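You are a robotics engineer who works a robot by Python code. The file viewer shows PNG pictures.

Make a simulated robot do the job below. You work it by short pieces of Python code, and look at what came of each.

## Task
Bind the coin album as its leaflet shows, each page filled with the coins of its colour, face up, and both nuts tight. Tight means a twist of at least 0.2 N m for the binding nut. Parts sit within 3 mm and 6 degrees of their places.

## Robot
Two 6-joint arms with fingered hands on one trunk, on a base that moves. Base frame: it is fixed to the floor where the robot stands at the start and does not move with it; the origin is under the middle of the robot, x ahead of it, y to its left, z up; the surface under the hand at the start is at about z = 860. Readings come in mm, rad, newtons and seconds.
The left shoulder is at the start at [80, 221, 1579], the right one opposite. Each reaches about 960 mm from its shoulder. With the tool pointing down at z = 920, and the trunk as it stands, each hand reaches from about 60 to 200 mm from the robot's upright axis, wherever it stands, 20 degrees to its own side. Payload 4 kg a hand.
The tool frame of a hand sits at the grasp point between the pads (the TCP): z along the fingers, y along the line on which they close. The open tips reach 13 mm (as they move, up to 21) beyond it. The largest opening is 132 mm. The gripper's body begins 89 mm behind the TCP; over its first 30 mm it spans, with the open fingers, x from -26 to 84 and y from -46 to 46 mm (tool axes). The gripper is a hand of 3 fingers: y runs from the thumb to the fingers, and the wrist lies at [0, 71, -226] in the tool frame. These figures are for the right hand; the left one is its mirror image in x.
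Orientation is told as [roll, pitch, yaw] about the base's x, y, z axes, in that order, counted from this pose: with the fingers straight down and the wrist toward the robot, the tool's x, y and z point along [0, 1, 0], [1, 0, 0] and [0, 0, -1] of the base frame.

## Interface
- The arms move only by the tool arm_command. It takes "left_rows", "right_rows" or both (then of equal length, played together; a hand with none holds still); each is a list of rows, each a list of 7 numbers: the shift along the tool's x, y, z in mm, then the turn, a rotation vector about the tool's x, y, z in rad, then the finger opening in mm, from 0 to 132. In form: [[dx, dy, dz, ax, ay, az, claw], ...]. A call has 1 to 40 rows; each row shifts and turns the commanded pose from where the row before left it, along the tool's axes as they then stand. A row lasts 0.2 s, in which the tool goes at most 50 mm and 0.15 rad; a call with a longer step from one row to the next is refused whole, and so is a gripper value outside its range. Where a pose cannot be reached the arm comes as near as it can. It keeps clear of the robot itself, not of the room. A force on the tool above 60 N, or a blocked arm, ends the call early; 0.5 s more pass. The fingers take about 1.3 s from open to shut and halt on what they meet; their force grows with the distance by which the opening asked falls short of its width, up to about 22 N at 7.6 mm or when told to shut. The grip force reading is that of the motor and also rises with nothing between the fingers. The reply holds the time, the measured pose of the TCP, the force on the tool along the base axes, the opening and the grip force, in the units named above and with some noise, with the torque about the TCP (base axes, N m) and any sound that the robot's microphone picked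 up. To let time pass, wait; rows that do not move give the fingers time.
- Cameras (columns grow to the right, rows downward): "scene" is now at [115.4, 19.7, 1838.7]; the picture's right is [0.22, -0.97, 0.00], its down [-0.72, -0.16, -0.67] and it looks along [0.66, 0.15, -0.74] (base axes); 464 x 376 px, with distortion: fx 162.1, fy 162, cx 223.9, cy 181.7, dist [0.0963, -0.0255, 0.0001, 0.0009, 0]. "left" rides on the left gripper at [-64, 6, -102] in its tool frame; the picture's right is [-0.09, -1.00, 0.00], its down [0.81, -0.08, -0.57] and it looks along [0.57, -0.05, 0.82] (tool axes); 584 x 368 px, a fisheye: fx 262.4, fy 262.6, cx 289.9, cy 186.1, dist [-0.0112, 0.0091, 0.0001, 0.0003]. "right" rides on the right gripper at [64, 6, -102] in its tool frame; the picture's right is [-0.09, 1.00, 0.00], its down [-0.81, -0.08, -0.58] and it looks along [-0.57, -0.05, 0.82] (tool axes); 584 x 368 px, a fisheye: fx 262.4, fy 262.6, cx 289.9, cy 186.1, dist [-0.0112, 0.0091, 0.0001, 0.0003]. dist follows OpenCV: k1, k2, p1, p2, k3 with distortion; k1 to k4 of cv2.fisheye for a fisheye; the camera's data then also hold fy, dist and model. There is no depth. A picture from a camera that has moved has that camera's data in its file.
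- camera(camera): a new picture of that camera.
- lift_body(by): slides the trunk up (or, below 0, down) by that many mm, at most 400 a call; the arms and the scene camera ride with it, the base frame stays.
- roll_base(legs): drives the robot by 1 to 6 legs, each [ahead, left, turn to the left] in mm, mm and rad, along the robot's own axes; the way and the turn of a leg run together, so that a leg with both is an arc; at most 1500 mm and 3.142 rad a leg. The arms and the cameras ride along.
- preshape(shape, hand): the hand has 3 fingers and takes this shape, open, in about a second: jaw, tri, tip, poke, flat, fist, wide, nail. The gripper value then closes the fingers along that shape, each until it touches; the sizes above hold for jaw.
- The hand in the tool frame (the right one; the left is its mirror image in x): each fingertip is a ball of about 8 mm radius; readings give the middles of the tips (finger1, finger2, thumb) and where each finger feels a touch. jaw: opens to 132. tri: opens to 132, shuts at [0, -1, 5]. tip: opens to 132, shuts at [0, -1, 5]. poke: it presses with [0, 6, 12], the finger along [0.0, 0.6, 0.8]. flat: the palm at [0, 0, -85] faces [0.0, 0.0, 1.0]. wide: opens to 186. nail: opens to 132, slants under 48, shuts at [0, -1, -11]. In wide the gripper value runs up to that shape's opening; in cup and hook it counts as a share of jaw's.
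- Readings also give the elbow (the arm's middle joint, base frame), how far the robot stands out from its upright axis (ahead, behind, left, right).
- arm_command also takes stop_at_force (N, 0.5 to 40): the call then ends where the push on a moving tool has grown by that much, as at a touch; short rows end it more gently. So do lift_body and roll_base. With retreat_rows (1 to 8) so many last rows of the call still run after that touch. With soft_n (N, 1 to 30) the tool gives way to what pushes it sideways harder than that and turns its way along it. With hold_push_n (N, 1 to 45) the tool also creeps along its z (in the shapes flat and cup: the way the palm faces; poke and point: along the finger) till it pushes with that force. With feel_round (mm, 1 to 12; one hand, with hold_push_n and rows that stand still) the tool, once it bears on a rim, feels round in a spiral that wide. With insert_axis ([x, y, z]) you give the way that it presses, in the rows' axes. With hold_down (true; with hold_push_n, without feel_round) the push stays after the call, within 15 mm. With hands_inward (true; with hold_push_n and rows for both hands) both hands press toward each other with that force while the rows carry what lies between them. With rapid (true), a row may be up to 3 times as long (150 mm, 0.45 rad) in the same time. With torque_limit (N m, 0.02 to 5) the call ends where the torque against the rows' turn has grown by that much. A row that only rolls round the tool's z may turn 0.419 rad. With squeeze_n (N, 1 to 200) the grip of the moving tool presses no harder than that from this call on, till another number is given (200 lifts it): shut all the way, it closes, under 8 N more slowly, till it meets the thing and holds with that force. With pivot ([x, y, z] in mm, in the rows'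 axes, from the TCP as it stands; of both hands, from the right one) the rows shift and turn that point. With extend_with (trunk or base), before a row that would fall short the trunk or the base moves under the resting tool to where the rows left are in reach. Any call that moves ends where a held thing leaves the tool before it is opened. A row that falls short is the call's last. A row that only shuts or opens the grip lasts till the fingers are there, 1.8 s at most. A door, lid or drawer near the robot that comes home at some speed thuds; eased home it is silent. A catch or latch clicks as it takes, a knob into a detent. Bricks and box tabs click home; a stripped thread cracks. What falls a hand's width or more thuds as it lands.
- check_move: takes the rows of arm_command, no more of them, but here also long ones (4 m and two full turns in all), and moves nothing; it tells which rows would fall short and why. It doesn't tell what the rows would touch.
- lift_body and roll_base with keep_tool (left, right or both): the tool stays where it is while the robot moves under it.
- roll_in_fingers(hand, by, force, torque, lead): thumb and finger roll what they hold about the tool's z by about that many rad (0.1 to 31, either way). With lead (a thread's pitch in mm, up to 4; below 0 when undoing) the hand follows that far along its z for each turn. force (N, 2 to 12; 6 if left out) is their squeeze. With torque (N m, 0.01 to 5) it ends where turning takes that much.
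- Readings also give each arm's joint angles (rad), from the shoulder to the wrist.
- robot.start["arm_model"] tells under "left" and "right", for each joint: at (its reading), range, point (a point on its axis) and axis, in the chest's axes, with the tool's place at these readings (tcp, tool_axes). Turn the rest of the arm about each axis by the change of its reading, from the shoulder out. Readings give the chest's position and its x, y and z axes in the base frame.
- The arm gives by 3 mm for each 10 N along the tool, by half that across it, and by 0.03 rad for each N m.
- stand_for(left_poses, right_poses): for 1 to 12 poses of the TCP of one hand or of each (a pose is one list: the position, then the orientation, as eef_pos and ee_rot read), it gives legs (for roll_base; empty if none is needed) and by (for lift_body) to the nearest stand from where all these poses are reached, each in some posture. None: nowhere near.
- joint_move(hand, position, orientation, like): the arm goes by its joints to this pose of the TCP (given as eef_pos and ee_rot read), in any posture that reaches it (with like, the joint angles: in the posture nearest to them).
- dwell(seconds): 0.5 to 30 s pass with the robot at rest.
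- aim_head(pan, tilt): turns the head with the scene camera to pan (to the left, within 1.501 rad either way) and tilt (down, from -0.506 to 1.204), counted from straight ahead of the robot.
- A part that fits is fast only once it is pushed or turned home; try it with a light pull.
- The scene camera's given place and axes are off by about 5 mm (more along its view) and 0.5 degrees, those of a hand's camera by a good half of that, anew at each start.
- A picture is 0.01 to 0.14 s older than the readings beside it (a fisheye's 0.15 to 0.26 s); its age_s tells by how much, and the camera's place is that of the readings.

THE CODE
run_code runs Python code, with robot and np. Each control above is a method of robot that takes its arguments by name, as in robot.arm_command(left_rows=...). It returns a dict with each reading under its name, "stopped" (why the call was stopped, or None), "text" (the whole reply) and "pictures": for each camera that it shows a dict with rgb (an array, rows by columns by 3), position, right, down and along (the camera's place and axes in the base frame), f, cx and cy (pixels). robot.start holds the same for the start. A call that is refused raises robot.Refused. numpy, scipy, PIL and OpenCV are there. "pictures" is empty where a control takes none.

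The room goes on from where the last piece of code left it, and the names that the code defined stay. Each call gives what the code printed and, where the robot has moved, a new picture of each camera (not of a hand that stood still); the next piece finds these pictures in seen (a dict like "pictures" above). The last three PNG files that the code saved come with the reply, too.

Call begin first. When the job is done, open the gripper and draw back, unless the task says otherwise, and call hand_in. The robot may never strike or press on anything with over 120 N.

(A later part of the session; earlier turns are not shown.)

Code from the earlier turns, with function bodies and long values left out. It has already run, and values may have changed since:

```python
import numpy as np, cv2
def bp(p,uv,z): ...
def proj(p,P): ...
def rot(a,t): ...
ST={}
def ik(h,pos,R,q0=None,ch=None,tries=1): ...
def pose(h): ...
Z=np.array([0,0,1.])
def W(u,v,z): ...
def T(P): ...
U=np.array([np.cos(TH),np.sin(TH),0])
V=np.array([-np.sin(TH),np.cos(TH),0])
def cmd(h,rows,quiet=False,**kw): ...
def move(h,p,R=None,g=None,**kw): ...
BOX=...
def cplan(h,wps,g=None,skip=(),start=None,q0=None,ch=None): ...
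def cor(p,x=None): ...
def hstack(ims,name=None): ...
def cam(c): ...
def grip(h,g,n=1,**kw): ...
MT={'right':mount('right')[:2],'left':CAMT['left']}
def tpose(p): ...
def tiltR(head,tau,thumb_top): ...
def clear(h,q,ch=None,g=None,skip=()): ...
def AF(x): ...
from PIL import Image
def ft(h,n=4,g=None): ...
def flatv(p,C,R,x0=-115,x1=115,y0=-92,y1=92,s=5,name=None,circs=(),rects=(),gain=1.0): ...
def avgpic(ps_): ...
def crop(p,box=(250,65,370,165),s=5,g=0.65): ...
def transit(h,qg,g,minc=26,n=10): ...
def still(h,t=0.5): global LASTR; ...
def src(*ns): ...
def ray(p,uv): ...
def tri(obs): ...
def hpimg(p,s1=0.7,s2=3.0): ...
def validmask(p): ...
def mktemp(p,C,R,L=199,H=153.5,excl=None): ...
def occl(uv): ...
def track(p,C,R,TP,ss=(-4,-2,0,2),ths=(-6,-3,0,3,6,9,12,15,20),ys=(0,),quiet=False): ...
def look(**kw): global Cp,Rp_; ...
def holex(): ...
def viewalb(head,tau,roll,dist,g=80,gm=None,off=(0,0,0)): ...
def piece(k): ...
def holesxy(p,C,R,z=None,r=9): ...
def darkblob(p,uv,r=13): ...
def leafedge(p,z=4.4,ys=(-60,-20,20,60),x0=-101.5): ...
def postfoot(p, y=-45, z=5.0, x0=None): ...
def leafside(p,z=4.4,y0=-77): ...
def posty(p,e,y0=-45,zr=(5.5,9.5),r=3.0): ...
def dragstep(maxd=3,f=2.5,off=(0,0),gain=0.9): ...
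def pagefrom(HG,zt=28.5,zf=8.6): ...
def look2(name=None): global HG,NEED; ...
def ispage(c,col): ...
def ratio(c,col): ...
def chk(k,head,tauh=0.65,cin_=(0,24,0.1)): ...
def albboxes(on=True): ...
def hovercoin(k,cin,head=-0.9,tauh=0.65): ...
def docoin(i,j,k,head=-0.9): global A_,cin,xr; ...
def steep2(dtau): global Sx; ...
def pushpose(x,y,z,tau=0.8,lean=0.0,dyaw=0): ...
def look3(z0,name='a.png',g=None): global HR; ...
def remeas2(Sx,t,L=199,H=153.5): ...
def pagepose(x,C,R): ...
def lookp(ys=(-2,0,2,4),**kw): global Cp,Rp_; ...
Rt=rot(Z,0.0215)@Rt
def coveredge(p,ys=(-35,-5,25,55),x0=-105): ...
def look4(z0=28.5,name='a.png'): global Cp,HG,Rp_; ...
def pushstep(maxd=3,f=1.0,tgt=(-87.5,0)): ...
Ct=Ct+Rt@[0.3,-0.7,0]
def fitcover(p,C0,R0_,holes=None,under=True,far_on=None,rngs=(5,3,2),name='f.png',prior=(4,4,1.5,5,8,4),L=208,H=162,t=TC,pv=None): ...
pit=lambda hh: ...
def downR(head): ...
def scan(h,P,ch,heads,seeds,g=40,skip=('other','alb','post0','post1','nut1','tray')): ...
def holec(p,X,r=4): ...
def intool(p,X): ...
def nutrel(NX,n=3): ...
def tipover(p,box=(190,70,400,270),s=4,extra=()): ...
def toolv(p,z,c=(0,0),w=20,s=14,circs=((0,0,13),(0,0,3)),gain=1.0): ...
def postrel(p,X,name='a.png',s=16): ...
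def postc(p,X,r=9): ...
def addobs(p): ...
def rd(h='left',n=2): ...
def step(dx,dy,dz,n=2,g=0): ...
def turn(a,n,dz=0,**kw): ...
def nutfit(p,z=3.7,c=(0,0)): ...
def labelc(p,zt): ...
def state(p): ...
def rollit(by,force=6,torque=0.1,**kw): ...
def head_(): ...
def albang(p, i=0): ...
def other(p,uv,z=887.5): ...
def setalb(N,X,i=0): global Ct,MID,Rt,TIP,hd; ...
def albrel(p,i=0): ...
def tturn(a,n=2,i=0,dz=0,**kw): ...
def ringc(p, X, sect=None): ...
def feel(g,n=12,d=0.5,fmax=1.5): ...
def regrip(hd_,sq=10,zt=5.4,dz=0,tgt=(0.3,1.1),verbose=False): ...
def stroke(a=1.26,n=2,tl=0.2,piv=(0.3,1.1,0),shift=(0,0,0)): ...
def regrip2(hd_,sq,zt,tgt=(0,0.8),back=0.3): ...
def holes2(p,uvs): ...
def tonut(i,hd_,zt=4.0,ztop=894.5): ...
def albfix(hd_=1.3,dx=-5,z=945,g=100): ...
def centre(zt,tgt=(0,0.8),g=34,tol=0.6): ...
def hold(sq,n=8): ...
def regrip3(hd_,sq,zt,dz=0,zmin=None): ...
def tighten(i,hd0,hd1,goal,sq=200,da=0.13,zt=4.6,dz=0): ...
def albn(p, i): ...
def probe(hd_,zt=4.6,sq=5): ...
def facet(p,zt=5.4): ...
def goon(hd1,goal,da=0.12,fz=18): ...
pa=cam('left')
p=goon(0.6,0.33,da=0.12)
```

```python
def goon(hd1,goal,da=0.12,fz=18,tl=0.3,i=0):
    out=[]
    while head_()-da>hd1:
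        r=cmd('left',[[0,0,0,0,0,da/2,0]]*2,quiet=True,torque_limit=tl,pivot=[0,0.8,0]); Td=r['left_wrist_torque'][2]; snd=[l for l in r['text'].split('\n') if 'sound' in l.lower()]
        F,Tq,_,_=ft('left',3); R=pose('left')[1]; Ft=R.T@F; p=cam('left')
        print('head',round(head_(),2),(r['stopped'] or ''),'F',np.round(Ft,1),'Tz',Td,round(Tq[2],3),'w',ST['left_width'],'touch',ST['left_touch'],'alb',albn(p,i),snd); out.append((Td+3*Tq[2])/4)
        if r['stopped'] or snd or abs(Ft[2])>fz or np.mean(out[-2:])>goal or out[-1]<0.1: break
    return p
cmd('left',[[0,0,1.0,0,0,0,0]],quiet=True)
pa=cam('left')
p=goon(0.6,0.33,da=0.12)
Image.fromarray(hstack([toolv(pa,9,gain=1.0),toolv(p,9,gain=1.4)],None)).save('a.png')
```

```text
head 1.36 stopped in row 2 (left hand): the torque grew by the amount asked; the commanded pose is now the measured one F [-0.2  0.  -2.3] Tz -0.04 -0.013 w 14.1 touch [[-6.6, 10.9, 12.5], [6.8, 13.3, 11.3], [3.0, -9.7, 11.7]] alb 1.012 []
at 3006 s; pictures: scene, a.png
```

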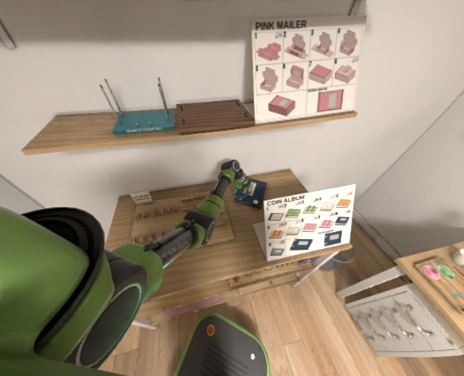

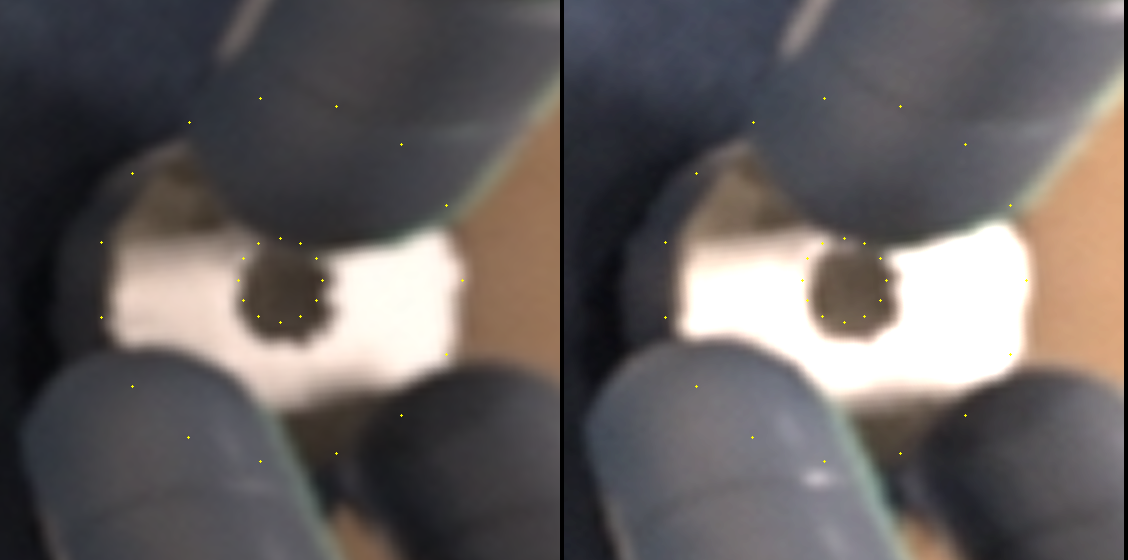

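```python
KN=set(k for k in robot.start.keys())|{'left_touch','right_touch','left_mean force','right_mean force','stops so far',"left joints allow a turn about the tool's z of"}
def odd(r): return {k:v for k,v in r.items() if k not in KN}
cmd('left',[[0,0,1.2,0,0,0,0]],quiet=True)
def creep(n,da=0.025,goal=0.32):
    for k in range(n):
        r=cmd('left',[[0,0,0,0,0,da,0]],quiet=True,pivot=[0,0.8,0]); Td=r['left_wrist_torque'][2]; o=odd(r)
        F,Tq,_,_=ft('left',2); R=pose('left')[1]; Ft=R.T@F
        print('head',round(head_(),3),'F',np.round(Ft,1),'Tz',Td,round(Tq[2],3),'w',ST['left_width'],o or '')
        if (Td+2*Tq[2])/3>goal or abs(Ft[2])>16 or o: break
creep(14)
p=cam('left'); print(albn(p,0)); Image.fromarray(hstack([toolv(pa,9,gain=1.0),toolv(p,9,gain=1.0)],None)).save('a.png')
```

```text
head 1.338 F [ 0.5 -0.6 -4.3] Tz 0.22 0.145 w 14.2 
head 1.325 F [ 0.5 -1.  -4.2] Tz 0.46 0.435 w 14.2 
1.017
at 3010 s; pictures: scene, a.png
```

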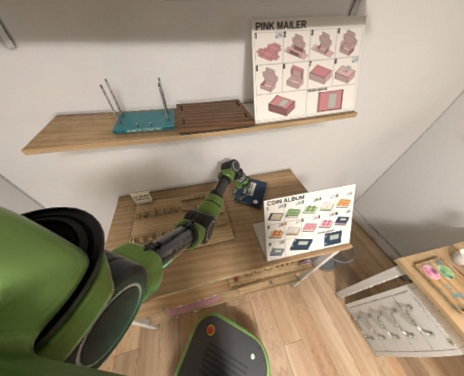

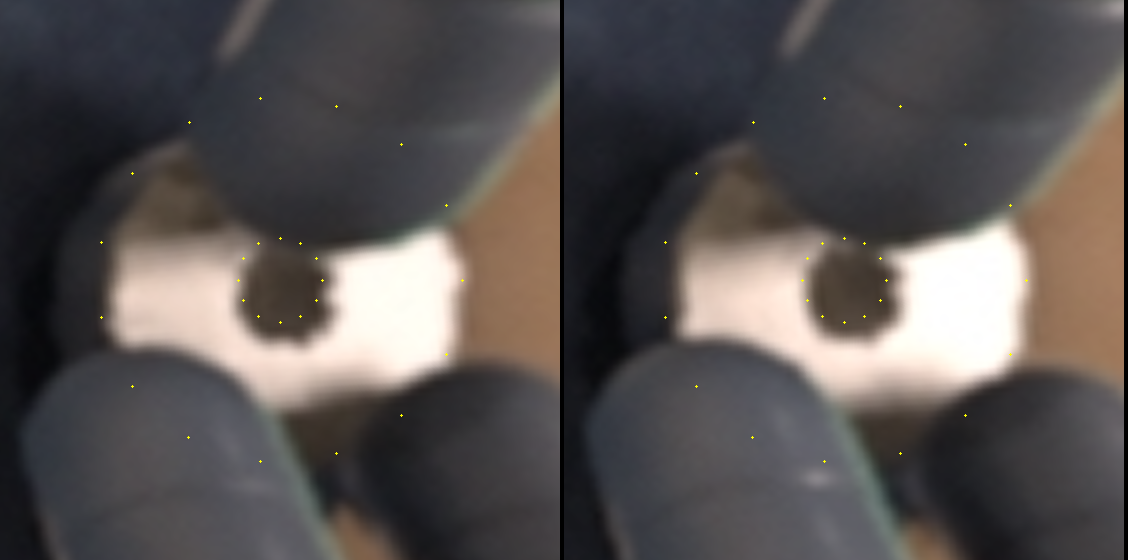

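```python
r=cmd('left',[[0,0,0,0,0,-0.035,0]],quiet=True,pivot=[0,0.8,0]); print(r['left_wrist_torque'],odd(r))
r=grip('left',36,3,quiet=True); print(odd(r))
p=still('left'); print(facet(p,8),head_(),T(tpose(p)[0]))
cmd('left',[[0,0,-10,0,0,0,36]]*3,quiet=True)
p=albfix()
Image.fromarray(p['rgb']).resize((584*2,368*2),Image.BICUBIC).save('l.png')
print([a for a in dir(robot) if not a.startswith('_')])
```

```text
[-0.01, -0.02, 0.0] {}
{}
(-0.179, 0.19, array([-0.3,  0.9])) 1.346 [ 743.21 -467.34  904.57]
[ 740.45 -465.92  894.5 ] [ 691.14 -541.31  894.5 ] 90.1
album centre [ 789.  -551.5  864.8] a 0.992
corners [[658.0, -562.0], [746.0, -427.0], [832.0, -676.0], [920.0, -541.0]]
['Refused', 'start']
at 3015 s; pictures: scene, left, l.png
```

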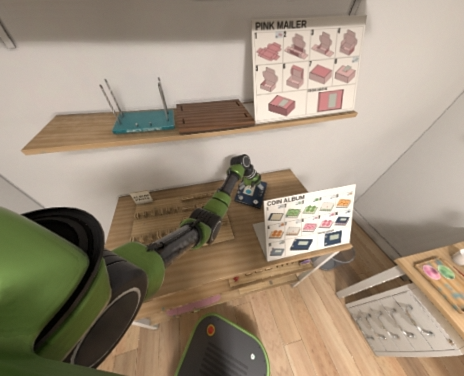

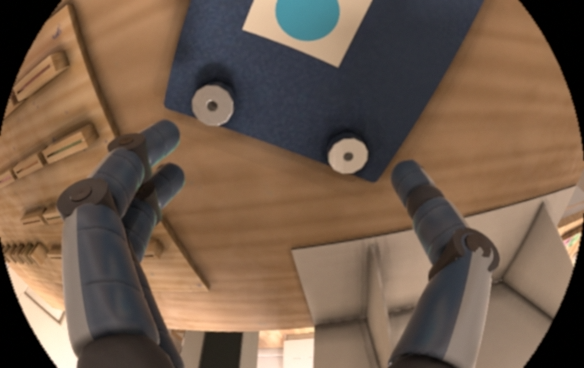

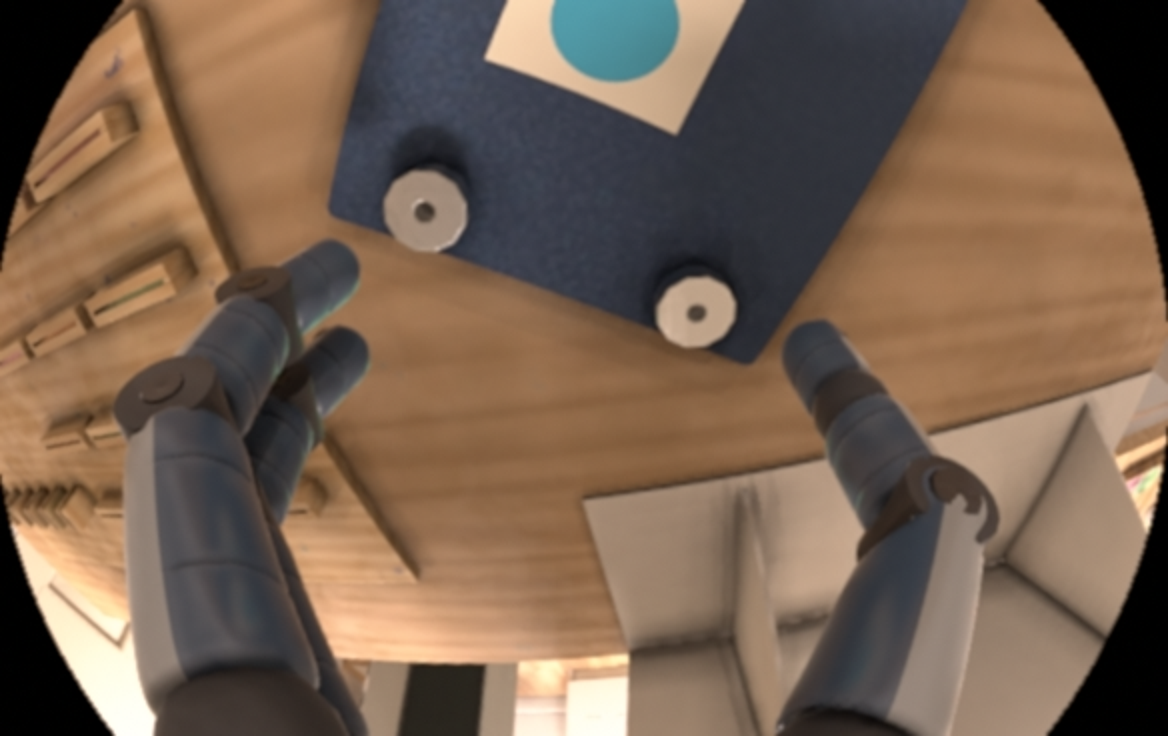

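```python
grip('left',34,2,quiet=True)
tonut(1,1.72,zt=3.4)
regrip3(1.72,200,5.9); grip('left',0,3,quiet=True)
def creep(n,da=0.025,goal=0.32,i=1,hmin=0.62):
    for k in range(n):
        if head_()-da<hmin: break
        r=cmd('left',[[0,0,0,0,0,da,0]],quiet=True,pivot=[0,0.8,0]); Td=r['left_wrist_torque'][2]; o=odd(r)
        F,Tq,_,_=ft('left',2); R=pose('left')[1]; Ft=R.T@F; p=cam('left')
        N=Ct+Rt@[-87.5,(-45,45)[i],0]; N[2]=894; pc,uv=holec(p,N,r=5); d=(T(np.array(bp(pc,uv,894.)).reshape(-1)[:3])-T(tpose(p)[0]))*(-1,1)[i]
        print('head',round(head_(),3),'F',np.round(Ft,1),'Tz',Td,round(Tq[2],3),'w',ST['left_width'],'alb',round(np.arctan2(d[1],d[0]),3),o or '')
        if (Td+2*Tq[2])/3>goal or abs(Ft[2])>16 or o: break
    return p
pa=cam('left')
p=creep(14,da=0.03,goal=0.42)
Image.fromarray(hstack([toolv(pa,9,gain=1.2),toolv(p,9,gain=1.2)],None)).save('a.png')
```

```text
ring [-4.    3.12 22.16] R 12.95 T [ 692.4 -541.3  894.5]
(-0.016, 0.17, array([0.1, 0.3]))
centred [-0.   0.9] [ 693.7 -541.1  900.3] (-0.011, 0.16, array([-0. ,  0.9]))
grip 22.3 14.0 [-1.53, 0.19, 6.19] [[-7.7, 11.4, 11.7], [6.4, 11.5, 12.1], [2.0, -11.2, 11.1]]
head 1.7 F [ 0.7  1.  -5. ] Tz 0.25 0.245 w 14.0 alb 1.001 
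head 1.67 F [ 3.3  2.4 -7.4] Tz 0.29 0.26 w 13.9 alb 1.004 
head 1.639 F [ 3.4  1.4 -7.1] Tz 0.29 0.285 w 14.0 alb 1.002 
head 1.604 F [ 3.6  0.4 -7.8] Tz 0.31 0.28 w 14.6 alb 0.999 
head 1.578 F [ 3.4  0.3 -7.4] Tz 0.28 0.285 w 14.6 alb 0.998 
head 1.545 F [ 3.7  0.  -7.3] Tz 0.27 0.255 w 14.6 alb 0.991 
head 1.518 F [ 6.4  1.2 -9.3] Tz 0.31 0.295 w 14.6 alb 0.984 
head 1.486 F [ 5.6  0.1 -7.8] Tz 0.26 0.23 w 14.7 alb 0.985 
head 1.459 F [ 4.2 -0.1 -7.5] Tz 0.27 0.235 w 14.7 alb 0.976 
head 1.424 F [ 6.3  0.2 -8.1] Tz 0.28 0.225 w 14.6 alb 0.971 
head 1.394 F [ 6.2 -0.5 -7.4] Tz 0.18 0.22 w 14.1 alb 0.964 
head 1.365 F [ 4.8 -0.1 -7. ] Tz 0.22 0.225 w 14.1 alb 0.965 
head 1.336 F [ 4.6 -0.3 -7.5] Tz 0.21 0.185 w 14.0 alb 0.956 
head 1.304 F [ 3.3  0.  -7.8] Tz 0.16 0.155 w 14.1 alb 0.96
at 3051 s; pictures: scene, left, a.png
```

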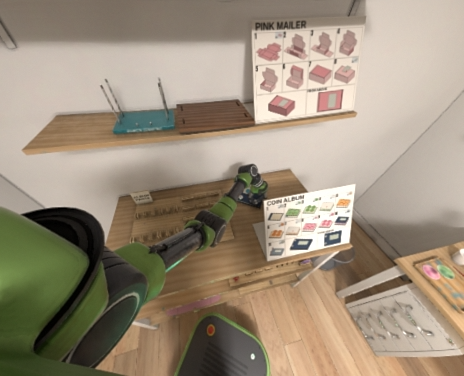

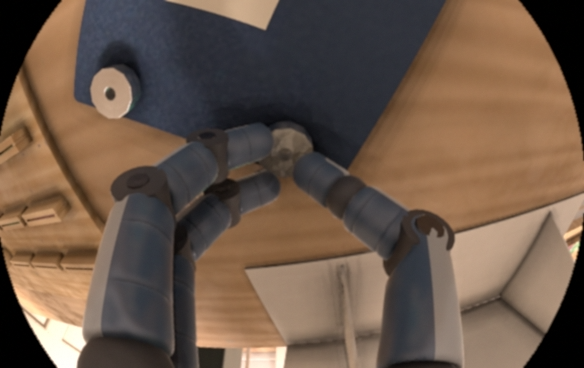

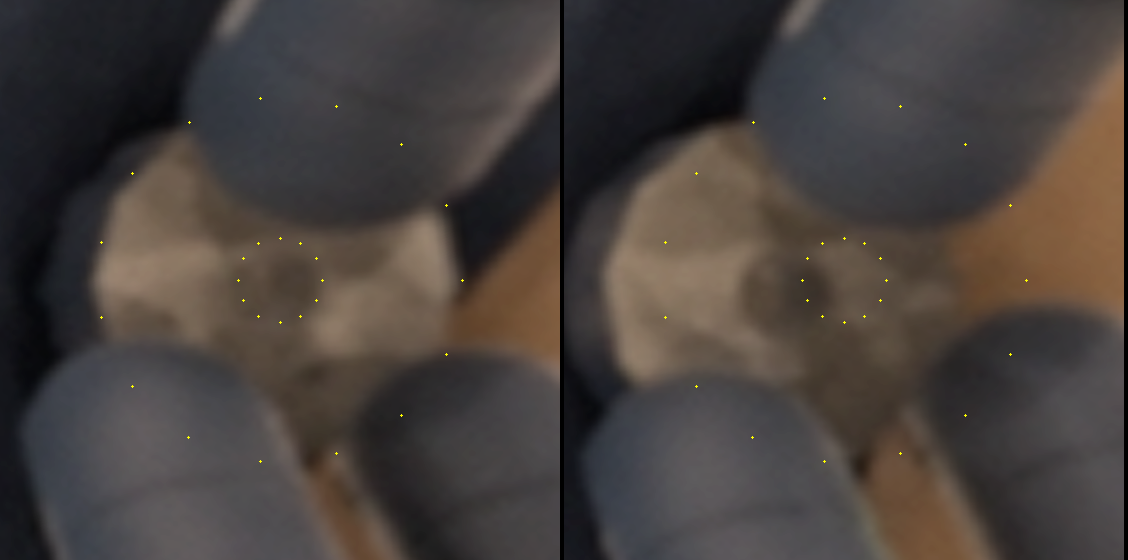

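```python
grip('left',36,3,quiet=True)
p=still('left'); tp,tR=tpose(p); q,N=ringc(p,tp+tR@[-4,0.8,9]); cmd('left',[[q[0]/2,(q[1]-0.8)/2,0,0,0,0,36]]*2,quiet=True)
def albang2(p,i=1):
    N=Ct+Rt@[-87.5,(-45,45)[i],0]; N[2]=894; pc,uv=holec(p,N,r=5); X=np.array(bp(pc,uv,894.)).reshape(-1)[:3]
    tp,tR=tpose(p); zt=tp[2]-894; f=facet(p,zt); Y=tp+tR@[f[2][0],f[2][1],zt]; d=(T(X)-T(Y))*(-1,1)[i]; a=np.arctan2(d[1],d[0]); hh=np.arctan2(tR[:,1]@V,tR[:,1]@U)
    ph=(f[0]-hh+a)%(np.pi/6); print('album a',round(a,3),'head',round(hh,3),'facet',f,'nut phase on album',round(ph,3),'dist',round(np.linalg.norm(d[:2]),1),'z',round(tp[2],1)); return (X,Y) if i else (Y,X)
for k in range(2):
    still('left'); p=avgpic([cam('left') for _ in range(3)]); Ns=albang2(p)
setalb(*Ns)
print('before', (-0.011-1.72+0.998)%(np.pi/6))
Image.fromarray(hstack([toolv(p,9),crop(p,(220,100,360,240),s=4,g=0.8)],None)).save('a.png')
```

```text
ring [-4.73  0.72  9.  ] R 12.65 T [ 695.6 -541.   896.8]
album a 0.989 head 1.304 facet (0.118, 0.16, array([2.7, 1.2])) nut phase on album 0.326 dist 89.8 z 901.1
album a 0.987 head 1.304 facet (0.122, 0.15, array([2.9, 1.2])) nut phase on album 0.328 dist 90.1 z 901.1
album centre [ 793.5 -552.4  864.8] a 0.987
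before 0.31419755119659776
at 3056 s; pictures: scene, left, a.png
```

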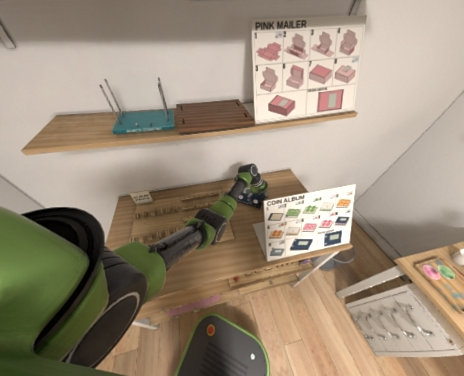

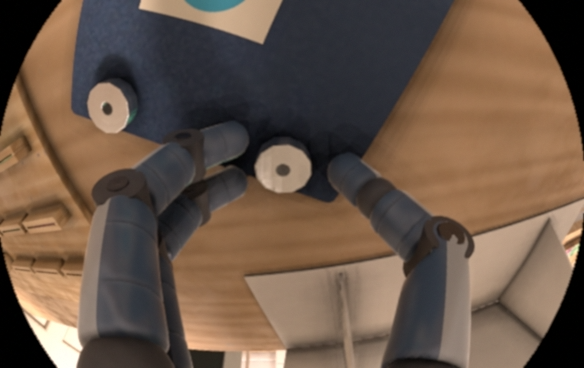

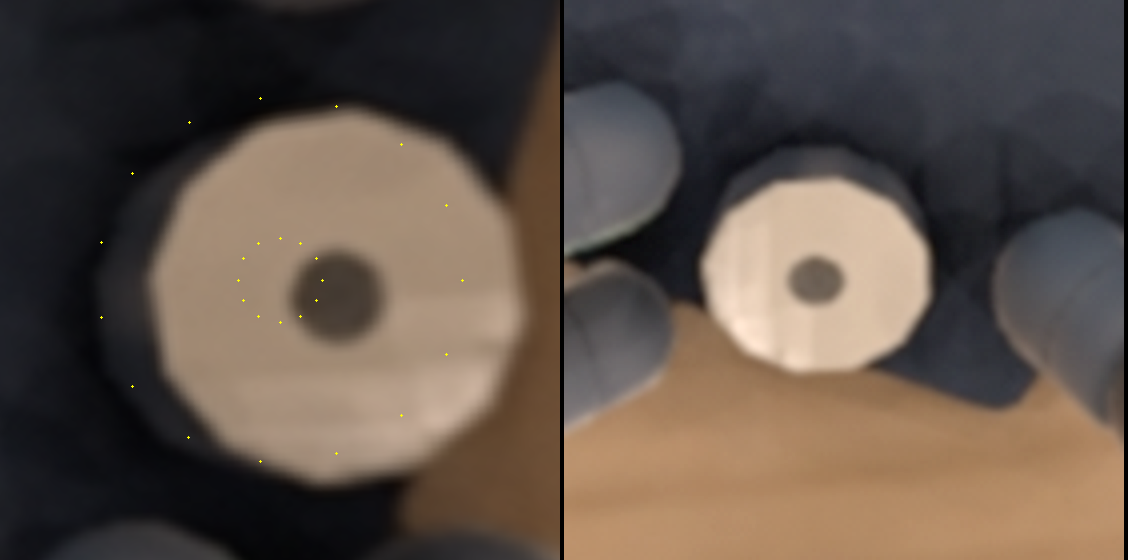

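```python
cmd('left',[[1.5,0.3,0.6,0,0,0,36]],quiet=True)
regrip3(1.17,200,5.9); grip('left',0,3,quiet=True)
pa=cam('left')
p=creep(12,da=0.03,goal=0.44)
Image.fromarray(hstack([toolv(pa,9,gain=1.2),toolv(p,9,gain=1.2)],None)).save('a.png')
```

```text
centred [0.3 0.7] [ 695.5 -541.1  899.3] (-0.021, 0.15, array([0.3, 0.7]))
grip 22.6 16.2 [-0.4, 0.37, 6.05] [[-6.8, 9.0, 11.5], [7.9, 10.0, 9.5], [-2.1, -11.2, 10.1]]
head 1.135 F [-0.2  0.7 -5.1] Tz 0.08 0.075 w 16.1 alb 0.997 
head 1.112 F [ 1.3  0.3 -6.3] Tz 0.1 0.105 w 16.1 alb 0.997 
head 1.082 F [ 1.9  0.8 -5.3] Tz 0.17 0.14 w 16.1 alb 1.004 
head 1.056 F [ 0.9  0.7 -7. ] Tz 0.29 0.255 w 16.1 alb 1.005 
head 1.025 F [ 2.1  0.6 -7.6] Tz 0.28 0.315 w 16.1 alb 0.995 
head 0.998 F [ 2.5  0.1 -8.3] Tz 0.32 0.335 w 16.1 alb 0.995 
head 0.964 F [ 2.1 -0.1 -7.9] Tz 0.28 0.305 w 16.1 alb 1.0 
head 0.937 F [ 2.7  0.1 -8.3] Tz 0.33 0.32 w 16.1 alb 0.995 
head 0.905 F [ 2.4 -0.1 -5.6] Tz 0.33 0.305 w 15.7 alb 1.001 
head 0.879 F [ 0.6  0.5 -5.6] Tz 0.34 0.31 w 15.7 alb 0.997 
head 0.847 F [ 2.2  1.8 -7. ] Tz 0.33 0.295 w 16.1 alb 0.992 
head 0.817 F [ 1.5  0.5 -5.6] Tz 0.34 0.3 w 16.1 alb 0.988
at 3083 s; pictures: scene, left, a.png
```

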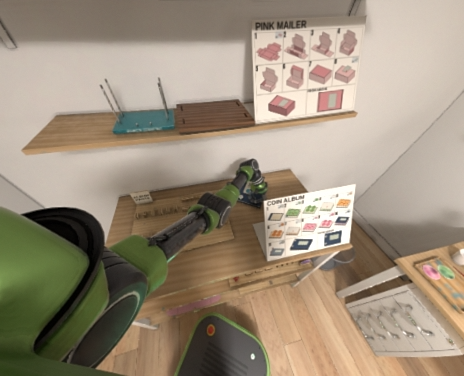

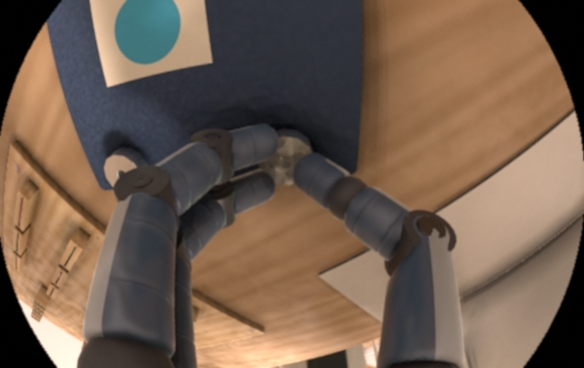

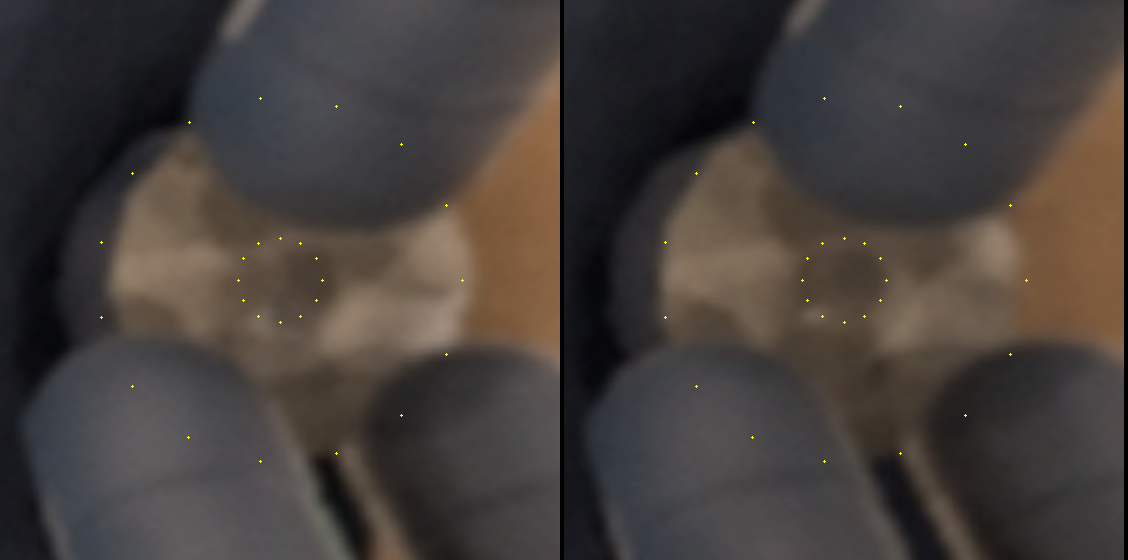

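```python
def letgo(i=1):
    cmd('left',[[0,0,0,0,0,-0.02,0]],quiet=True,pivot=[0,0.8,0]); grip('left',36,3,quiet=True)
    a=head_()-1.35; n=max(1,int(np.ceil(abs(a)/0.14))); cmd('left',[[0,0,0,0,0,a/n,36]]*n,quiet=True)
    for k in range(2):
        still('left'); p=avgpic([cam('left') for _ in range(3)]); Ns=albang2(p,i)
    setalb(*Ns); return p
p=letgo()
Image.fromarray(hstack([toolv(p,6),crop(p,(220,100,360,240),s=4,g=0.8)],None)).save('a.png')
```

```text
album a 0.979 head 1.342 facet (-0.204, 0.17, array([-1.6, -0.1])) nut phase on album 0.481 dist 90.1 z 901.0
album a 0.978 head 1.341 facet (-0.203, 0.18, array([-1.5, -0.2])) nut phase on album 0.481 dist 90.3 z 901.0
album centre [ 794.3 -553.2  864.8] a 0.978
at 3088 s; pictures: scene, left, a.png
```

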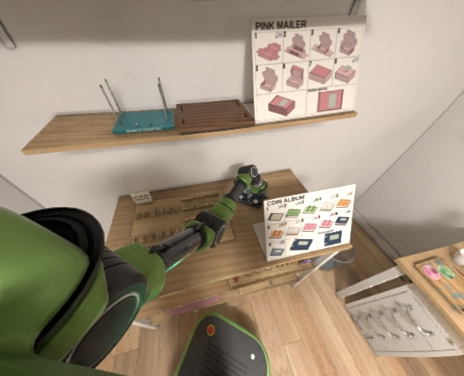

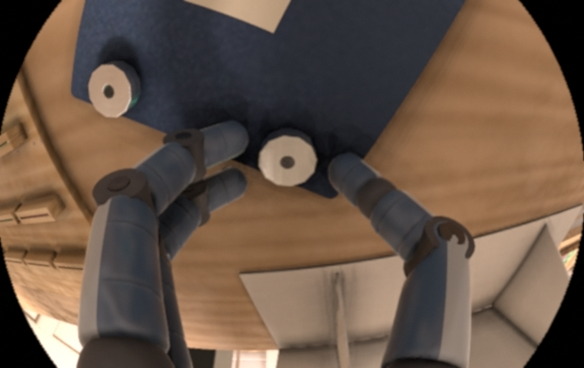

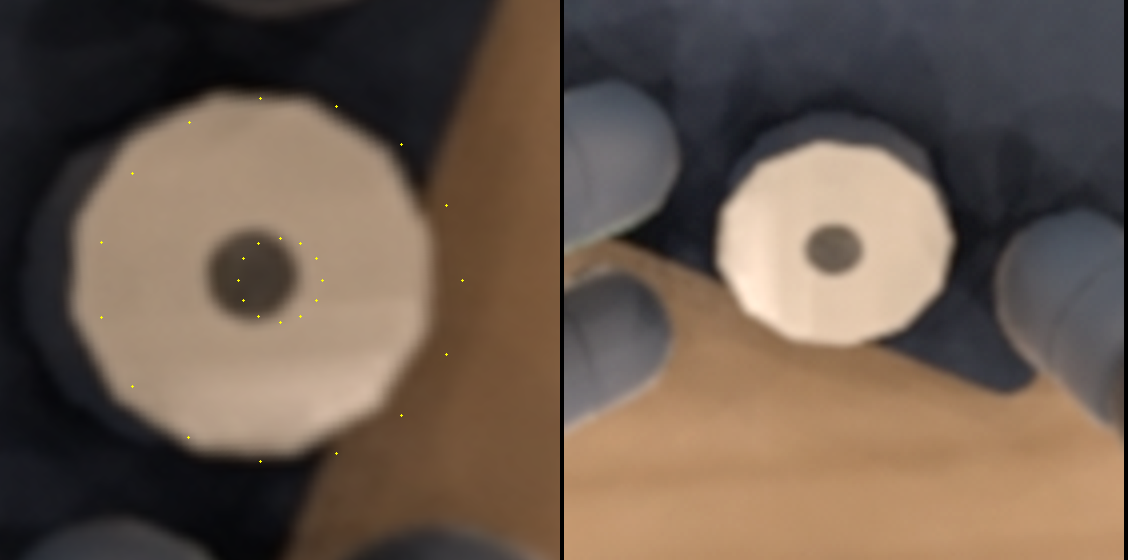

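```python
def creep(n,da=0.04,goal=0.43,hmin=0.62):
    k0=None; best=0
    for k in range(n):
        if head_()-da<hmin: break
        r=cmd('left',[[0,0,0,0,0,da,0]],quiet=True,pivot=[0,0.8,0]); Td=r['left_wrist_torque'][2]; o=odd(r)
        F,Tq,_,_=ft('left',2); R=pose('left')[1]; Ft=R.T@F; f=np.array(ST['left_fingertips']); dy=f[0,1]-f[1,1]; t=(Td+2*Tq[2])/3; best=max(best,t)
        print('head',round(head_(),3),'F',np.round(Ft,1),'Tz',Td,round(Tq[2],3),'w',ST['left_width'],'dy',round(dy,1),o or '')
        if t>goal or abs(Ft[2])>16 or o or dy>5 or t<best-0.09: break
    return cam('left')
regrip3(1.79,200,5.9); grip('left',0,3,quiet=True)
p=creep(24); pa=p
p=letgo()
Image.fromarray(hstack([toolv(pa,9),toolv(p,6)],None)).save('a.png')
```

```text
centred [-0.1  0.3] [ 696.7 -542.4  901. ] (0.235, 0.16, array([-0.1,  0.3]))
grip 22.3 14.5 [-0.06, 0.64, 6.52] [[-6.8, 11.3, 12.0], [7.8, 11.1, 11.5], [-2.0, -11.2, 11.0]]
head 1.756 F [ 0.1  1.2 -7.6] Tz 0.15 0.075 w 14.3 dy -0.6 
head 1.719 F [ 1.   1.8 -7.2] Tz 0.1 0.12 w 14.3 dy -0.5 
head 1.683 F [ 0.5  1.3 -7.6] Tz 0.26 0.245 w 14.3 dy -0.5 
head 1.645 F [ 0.1  1.6 -7.7] Tz 0.33 0.325 w 13.8 dy -0.5 
head 1.605 F [ 0.8  1.8 -9.1] Tz 0.41 0.385 w 13.8 dy -0.5 
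head 1.561 F [ 1.4  1.2 -7.7] Tz 0.38 0.395 w 13.7 dy 0.2 
head 1.526 F [ 0.9  1.1 -7.6] Tz 0.39 0.355 w 13.7 dy 0.2 
head 1.485 F [ 1.2  1.  -7.7] Tz 0.36 0.38 w 13.7 dy 0.2 
head 1.446 F [ 1.1  1.1 -7.6] Tz 0.39 0.395 w 13.7 dy 0.2 
head 1.405 F [ 1.4  0.7 -7.6] Tz 0.37 0.415 w 13.7 dy 0.2 
head 1.365 F [ 1.1  1.2 -7.8] Tz 0.43 0.39 w 13.7 dy 0.2 
head 1.327 F [ 1.2  0.9 -8. ] Tz 0.41 0.42 w 13.7 dy 0.2 
head 1.286 F [ 1.6  1.7 -7.4] Tz 0.43 0.42 w 13.7 dy 0.2 
head 1.248 F [ 1.1  1.5 -7.7] Tz 0.43 0.44 w 13.7 dy 0.2 
album a 0.98 head 1.339 facet (0.2, 0.16, array([0.7, 0.4])) nut phase on album 0.365 dist 90.5 z 900.5
album a 0.979 head 1.339 facet (0.193, 0.14, array([0.6, 0.5])) nut phase on album 0.357 dist 90.4 z 900.5
album centre [ 794.2 -554.9  864.8] a 0.979
at 3124 s; pictures: scene, a.png
```

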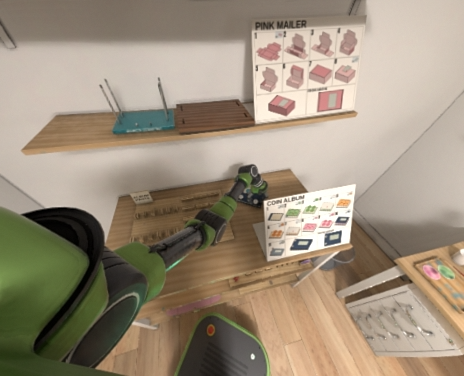

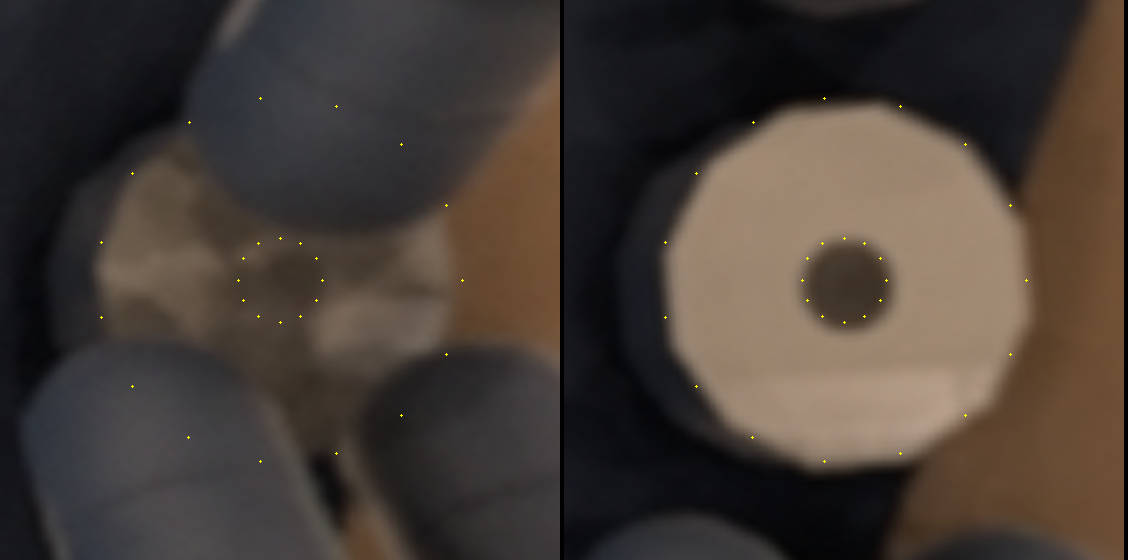

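```python
cmd('left',[[0,0,-10,0,0,0,34]]*3,quiet=True)
tonut(0,1.1,zt=3.4)
for k in range(2):
    still('left'); p=avgpic([cam('left') for _ in range(3)]); albang2(p,0)
print('earlier phases',(-0.146-1.75+1.025)%(np.pi/6),(-0.179-1.346+0.992)%(np.pi/6))
Image.fromarray(p['rgb']).resize((584*2,368*2),Image.BICUBIC).save('l.png')
```

```text
ring [ 1.69  4.19 21.79] R 12.55 T [ 745.7 -468.6  894.5]
(0.119, 0.19, array([-0.8,  0.1]))
album a 0.981 head 1.108 facet (0.117, 0.18, array([-0.3,  0.3])) nut phase on album 0.514 dist 90.9 z 900.7
album a 0.98 head 1.108 facet (0.12, 0.18, array([-0.4,  0.1])) nut phase on album 0.515 dist 90.7 z 900.7
earlier phases 0.17619755119659763 0.5141975511965975
at 3130 s; pictures: scene, left, l.png
```

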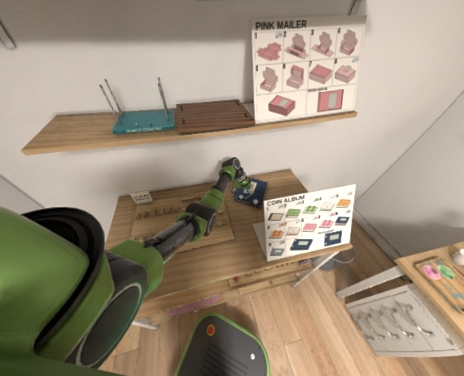

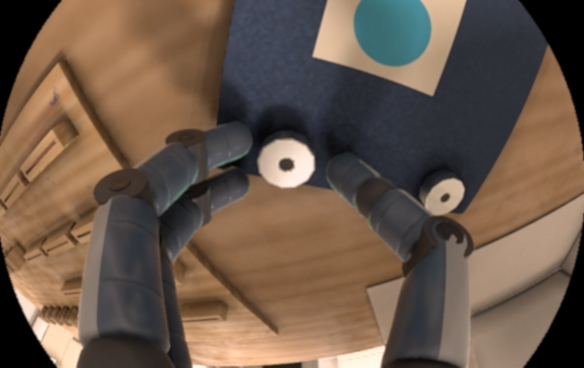

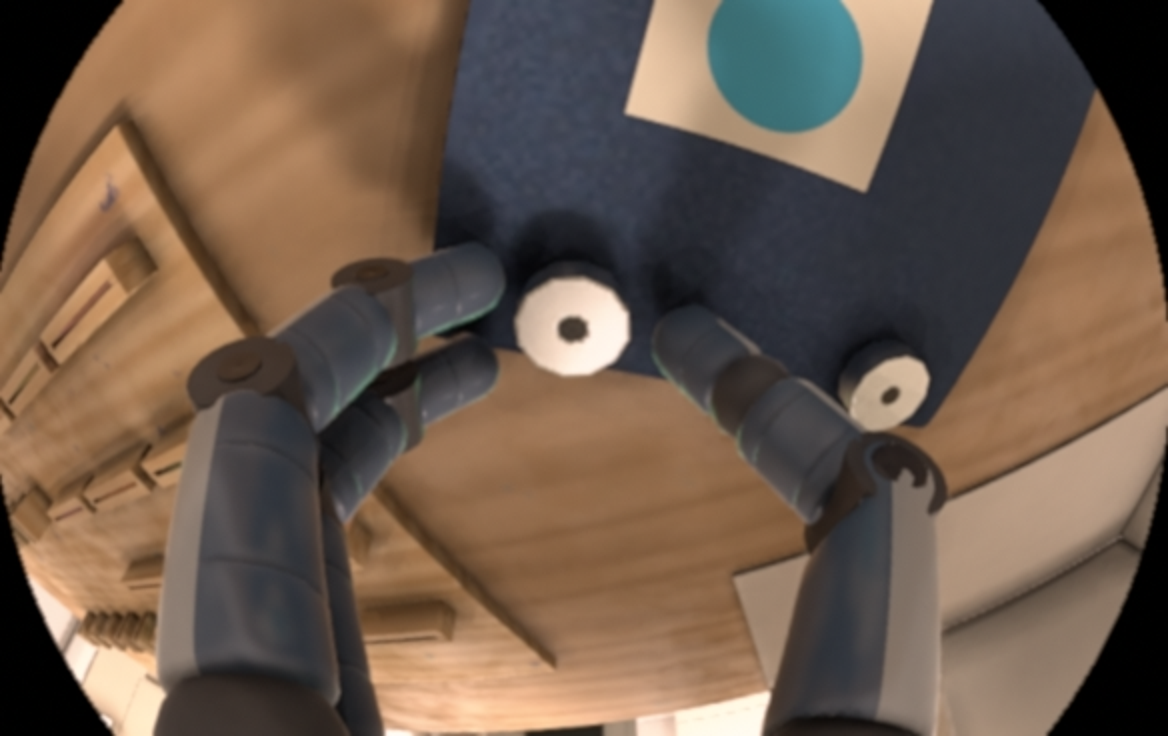

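```python
regrip3(1.34,200,5.9); grip('left',0,3,quiet=True)
p=creep(22,da=0.02,goal=0.37); pa=p
def letgo(i=1,h=1.35):
    cmd('left',[[0,0,0,0,0,-0.02,0]],quiet=True,pivot=[0,0.8,0]); grip('left',36,3,quiet=True)
    a=head_()-h; n=max(1,int(np.ceil(abs(a)/0.14))); cmd('left',[[0,0,0,0,0,a/n,36]]*n,quiet=True)
    for k in range(2):
        still('left'); p=avgpic([cam('left') for _ in range(3)]); Ns=albang2(p,i)
    setalb(*Ns); return p
p=letgo(0,1.1)
Image.fromarray(hstack([toolv(pa,9),toolv(p,6)],None)).save('a.png')
```

```text
centred [-0.4  1.1] [ 746.3 -468.2  900.1] (-0.173, 0.15, array([-0.4,  1.1]))
grip 22.1 13.8 [-1.1, 0.49, 6.18] [[-7.5, 12.0, 10.8], [6.2, 11.1, 11.6], [3.4, -10.4, 9.9]]
head 1.326 F [ 1.5 -0.3 -5.4] Tz 0.23 0.225 w 13.8 dy 1.3 
head 1.305 F [ 2.   0.1 -7.9] Tz 0.33 0.31 w 13.9 dy 1.3 
head 1.289 F [ 2.4  0.2 -8. ] Tz 0.27 0.315 w 13.9 dy 1.3 
head 1.265 F [ 2.2 -0.3 -7.6] Tz 0.32 0.31 w 13.9 dy 1.3 
head 1.248 F [ 2.5  0.1 -7.7] Tz 0.32 0.295 w 13.9 dy 1.3 
head 1.225 F [ 4.6  0.2 -7.6] Tz 0.32 0.32 w 14.0 dy 2.9 
head 1.206 F [ 3.2 -0.1 -7.4] Tz 0.32 0.275 w 14.0 dy 2.6 
head 1.187 F [ 4.2 -0.5 -8.2] Tz 0.31 0.325 w 14.4 dy 2.6 
head 1.167 F [ 4.5 -0.4 -8. ] Tz 0.33 0.305 w 14.4 dy 2.6 
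head 1.149 F [ 3.  -0.3 -7.8] Tz 0.31 0.27 w 14.4 dy 2.6 
head 1.126 F [ 4.4 -0.5 -7.9] Tz 0.31 0.29 w 14.5 dy 2.6 
head 1.11 F [ 4.8 -0.3 -8. ] Tz 0.31 0.285 w 14.5 dy 2.6 
head 1.087 F [ 5.1 -0.8 -8.3] Tz 0.29 0.295 w 14.5 dy 4.0 
head 1.064 F [ 4.3 -0.8 -8.4] Tz 0.29 0.26 w 14.5 dy 4.0 
head 1.046 F [ 5.6 -0.8 -9.9] Tz 0.25 0.265 w 14.5 dy 4.0 
head 1.028 F [ 5.3 -1.  -8.4] Tz 0.24 0.235 w 14.5 dy 4.0 
head 1.005 F [ 5.3 -1.1 -8.2] Tz 0.25 0.25 w 14.5 dy 5.8 
album a 0.966 head 1.103 facet (0.12, 0.19, array([-2.1,  2.6])) nut phase on album 0.507 dist 90.8 z 901.1
album a 0.966 head 1.103 facet (0.126, 0.17, array([-2.2,  2.5])) nut phase on album 0.513 dist 90.7 z 901.0
album centre [ 795.6 -555.2  864.8] a 0.966
at 3171 s; pictures: scene, a.png
```

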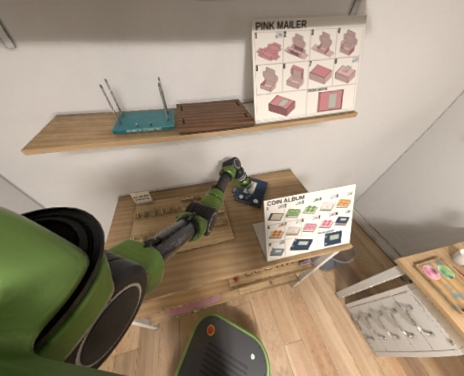

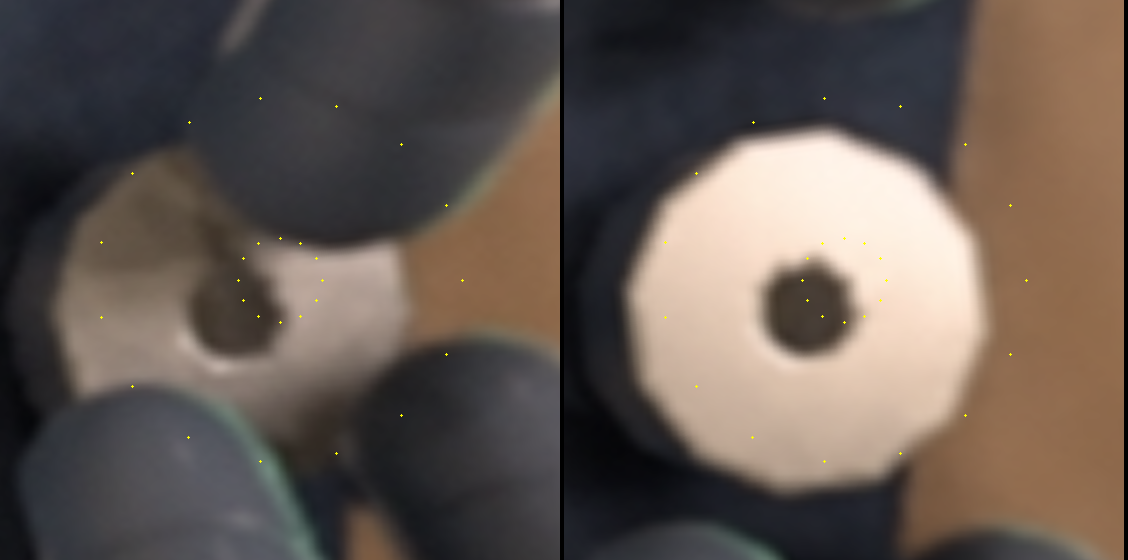

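```python
cmd('left',[[0,0,-10,0,0,0,36]]*4,quiet=True)
ZP=884.0; albboxes(); BOX.pop('alb')
for i,y in enumerate((45,-45)):
    c=T(Ct+Rt@[-87.5,y,0]); BOX[f'post{i}']=([c[0]-13,c[1]-13,860],[c[0]+13,c[1]+13,896])
for a in range(8):
    for b in range(6):
        c=T(Ct+Rt@[-91+26*a,-67.5+27*b,0]); BOX[f'al{a}{b}']=([c[0]-17,c[1]-17,860],[c[0]+17,c[1]+17,885])
c_,M_=MT['left']; S0=Ct+Rt@[-100,0,14]; cand=[]
keyp=np.array([Ct+Rt@[x,y,z] for x,y,z in ((-87.5,58,30),(-87.5,-58,30),(-104,60,-5),(-104,-60,-5),(-104,0,-5),(-87.5,0,30))])
for el in (0.3,0.4,0.5):
  for d in (140,170,200):
    cp=S0+d*(-Rt[:,0]*np.cos(el)+Z*np.sin(el))
    for h_ in (-1.05,-0.9,-0.75,-0.6):
      for tau in (0.25,0.4,0.55):
        for roll in (0,0.3):
            Rr=tiltR(h_,tau,False)@rot([0,0,1],roll); P=cp-Rr@c_
            pp=dict(p); pp['position']=cp; Mc=Rr@M_; pp['right'],pp['down'],pp['along']=Mc[:,0],Mc[:,1],Mc[:,2]
            uv=proj(cor(pp),keyp)
            if uv[:,1].min()<12 or uv[:,1].max()>135: continue
            e,q,m=ik('left',P,Rr,np.array([-0.06,0.13,0,1.7,0.07,-1.3,-0.21]))
            if e<1: cand.append((el,d,h_,tau,roll,clear('left',q,g=50),round(m,2),np.round(uv[:,1].min()),np.round(uv[:,1].max()),q,P,Rr))
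for c in cand:
    if c[5][0]>8: print(c[:9])
print(len(cand))
```

```text
0
at 3172 s; pictures: scene, left
```

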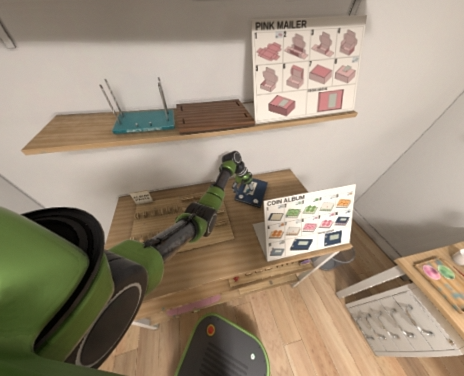

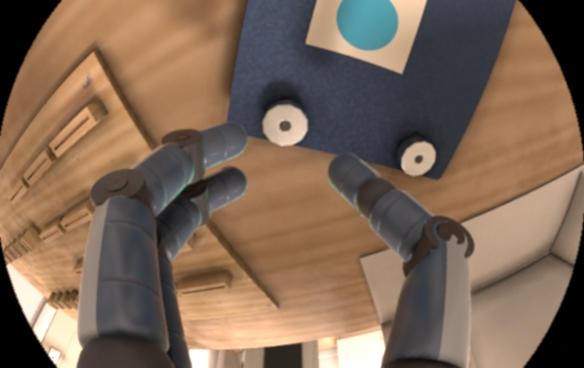

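```python
cand=[]
for el in (0.35,0.45,0.55):
  for d in (150,180,220):
    cp=S0+d*(-Rt[:,0]*np.cos(el)+Z*np.sin(el))
    for h_ in (-1.2,-1.05,-0.9):
      for tau in (0.15,0.3,0.45):
        for roll in (0,):
            Rr=tiltR(h_,tau,False)@rot([0,0,1],roll); P=cp-Rr@c_
            pp=dict(p); pp['position']=cp; Mc=Rr@M_; pp['right'],pp['down'],pp['along']=Mc[:,0],Mc[:,1],Mc[:,2]
            uv=proj(cor(pp),keyp)
            if uv[:,1].min()<12 or uv[:,1].max()>340 or uv[:,0].min()<225 or uv[:,0].max()>352: continue
            e,q,m=ik('left',P,Rr,np.array([-0.06,0.13,0,1.7,0.07,-1.3,-0.21]))
            if e<1: cand.append((el,d,h_,tau,roll,clear('left',q,g=70),round(m,2),np.round(uv.min(0)).tolist(),np.round(uv.max(0)).tolist(),q,P,Rr))
for k,c in enumerate(cand):
    if c[5][0]>12: print(k,c[:9])
print(len(cand))
```

```text
14 (0.45, 220, -1.2, 0.45, 0, (15.4, 'table', 5), np.float64(0.51), [258.0, 90.0], [326.0, 235.0])
15 (0.45, 220, -1.05, 0.3, 0, (23.1, 'hold02', 8), np.float64(0.71), [298.0, 61.0], [349.0, 203.0])
16 (0.45, 220, -1.05, 0.45, 0, (12.4, 'hold02', 8), np.float64(0.54), [256.0, 55.0], [317.0, 198.0])
17 (0.45, 220, -0.9, 0.3, 0, (12.8, 'hold02', 8), np.float64(0.69), [299.0, 26.0], [348.0, 168.0])
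19 (0.55, 180, -1.05, 0.45, 0, (13.7, 'table', 5), np.float64(0.57), [275.0, 37.0], [347.0, 211.0])
20 (0.55, 220, -1.2, 0.45, 0, (34.7, 'table', 5), np.float64(0.46), [283.0, 86.0], [351.0, 231.0])
21 (0.55, 220, -1.05, 0.45, 0, (27.2, 'hold02', 8), np.float64(0.49), [283.0, 53.0], [342.0, 196.0])
22 (0.55, 220, -0.9, 0.45, 0, (19.8, 'hold02', 8), np.float64(0.51), [285.0, 20.0], [335.0, 160.0])
23
at 3172 s; pictures: none, as the robot has not moved
```

```python
c=cand[15]; P,Rr=c[10],c[11]
e,q,m=ik('left',P+Z*70,Rr,c[9]); print(e,q,m)
P0,R0_=pose('left'); move('left',P0+Z*30-U*30,R0_,g=70,quiet=True)
transit('left',q,70)
res=cplan('left',[(P,Rr)],g=70,skip=()); print(res); assert res['clear'][0]>15
move('left',P,Rr,g=70,quiet=True); still('left'); pS=avgpic([cam('left') for _ in range(8)])
def spine(p,name='a.png',s=7,x=-104):
    return flatv(p,Ct+Rt@[x,0,0],np.c_[-Rt[:,1],Z,-Rt[:,0]],-92,92,-12,48,s=s,gain=1.5,name=name)
spine(pS); Image.fromarray(pS['rgb']).resize((584*2,368*2),Image.BICUBIC).save('l.png')
```

```text
7.823163676964405e-13 [ 0.02  0.02  0.    2.    0.24 -1.5  -0.4 ] 0.5078164956801501
transit (38.1, 'post0', 2) 1
t=3178.0 left T=[ 654.5 -436.7 1007.7] rpy=[-0.005, -1.268, -1.046] F=[0.9 0.6 0.3] w=69.6 gf=0.0 
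{'err': np.float64(0.0), 'margin': np.float64(0.57), 'clear': (23.1, 'hold02', 8), 'q': array([ 0.02, -0.02,  0.  ,  1.84,  0.24, -1.3 , -0.44]), 'jump': np.float64(0.07)}
at 3179 s; pictures: scene, left, a.png, l.png
```

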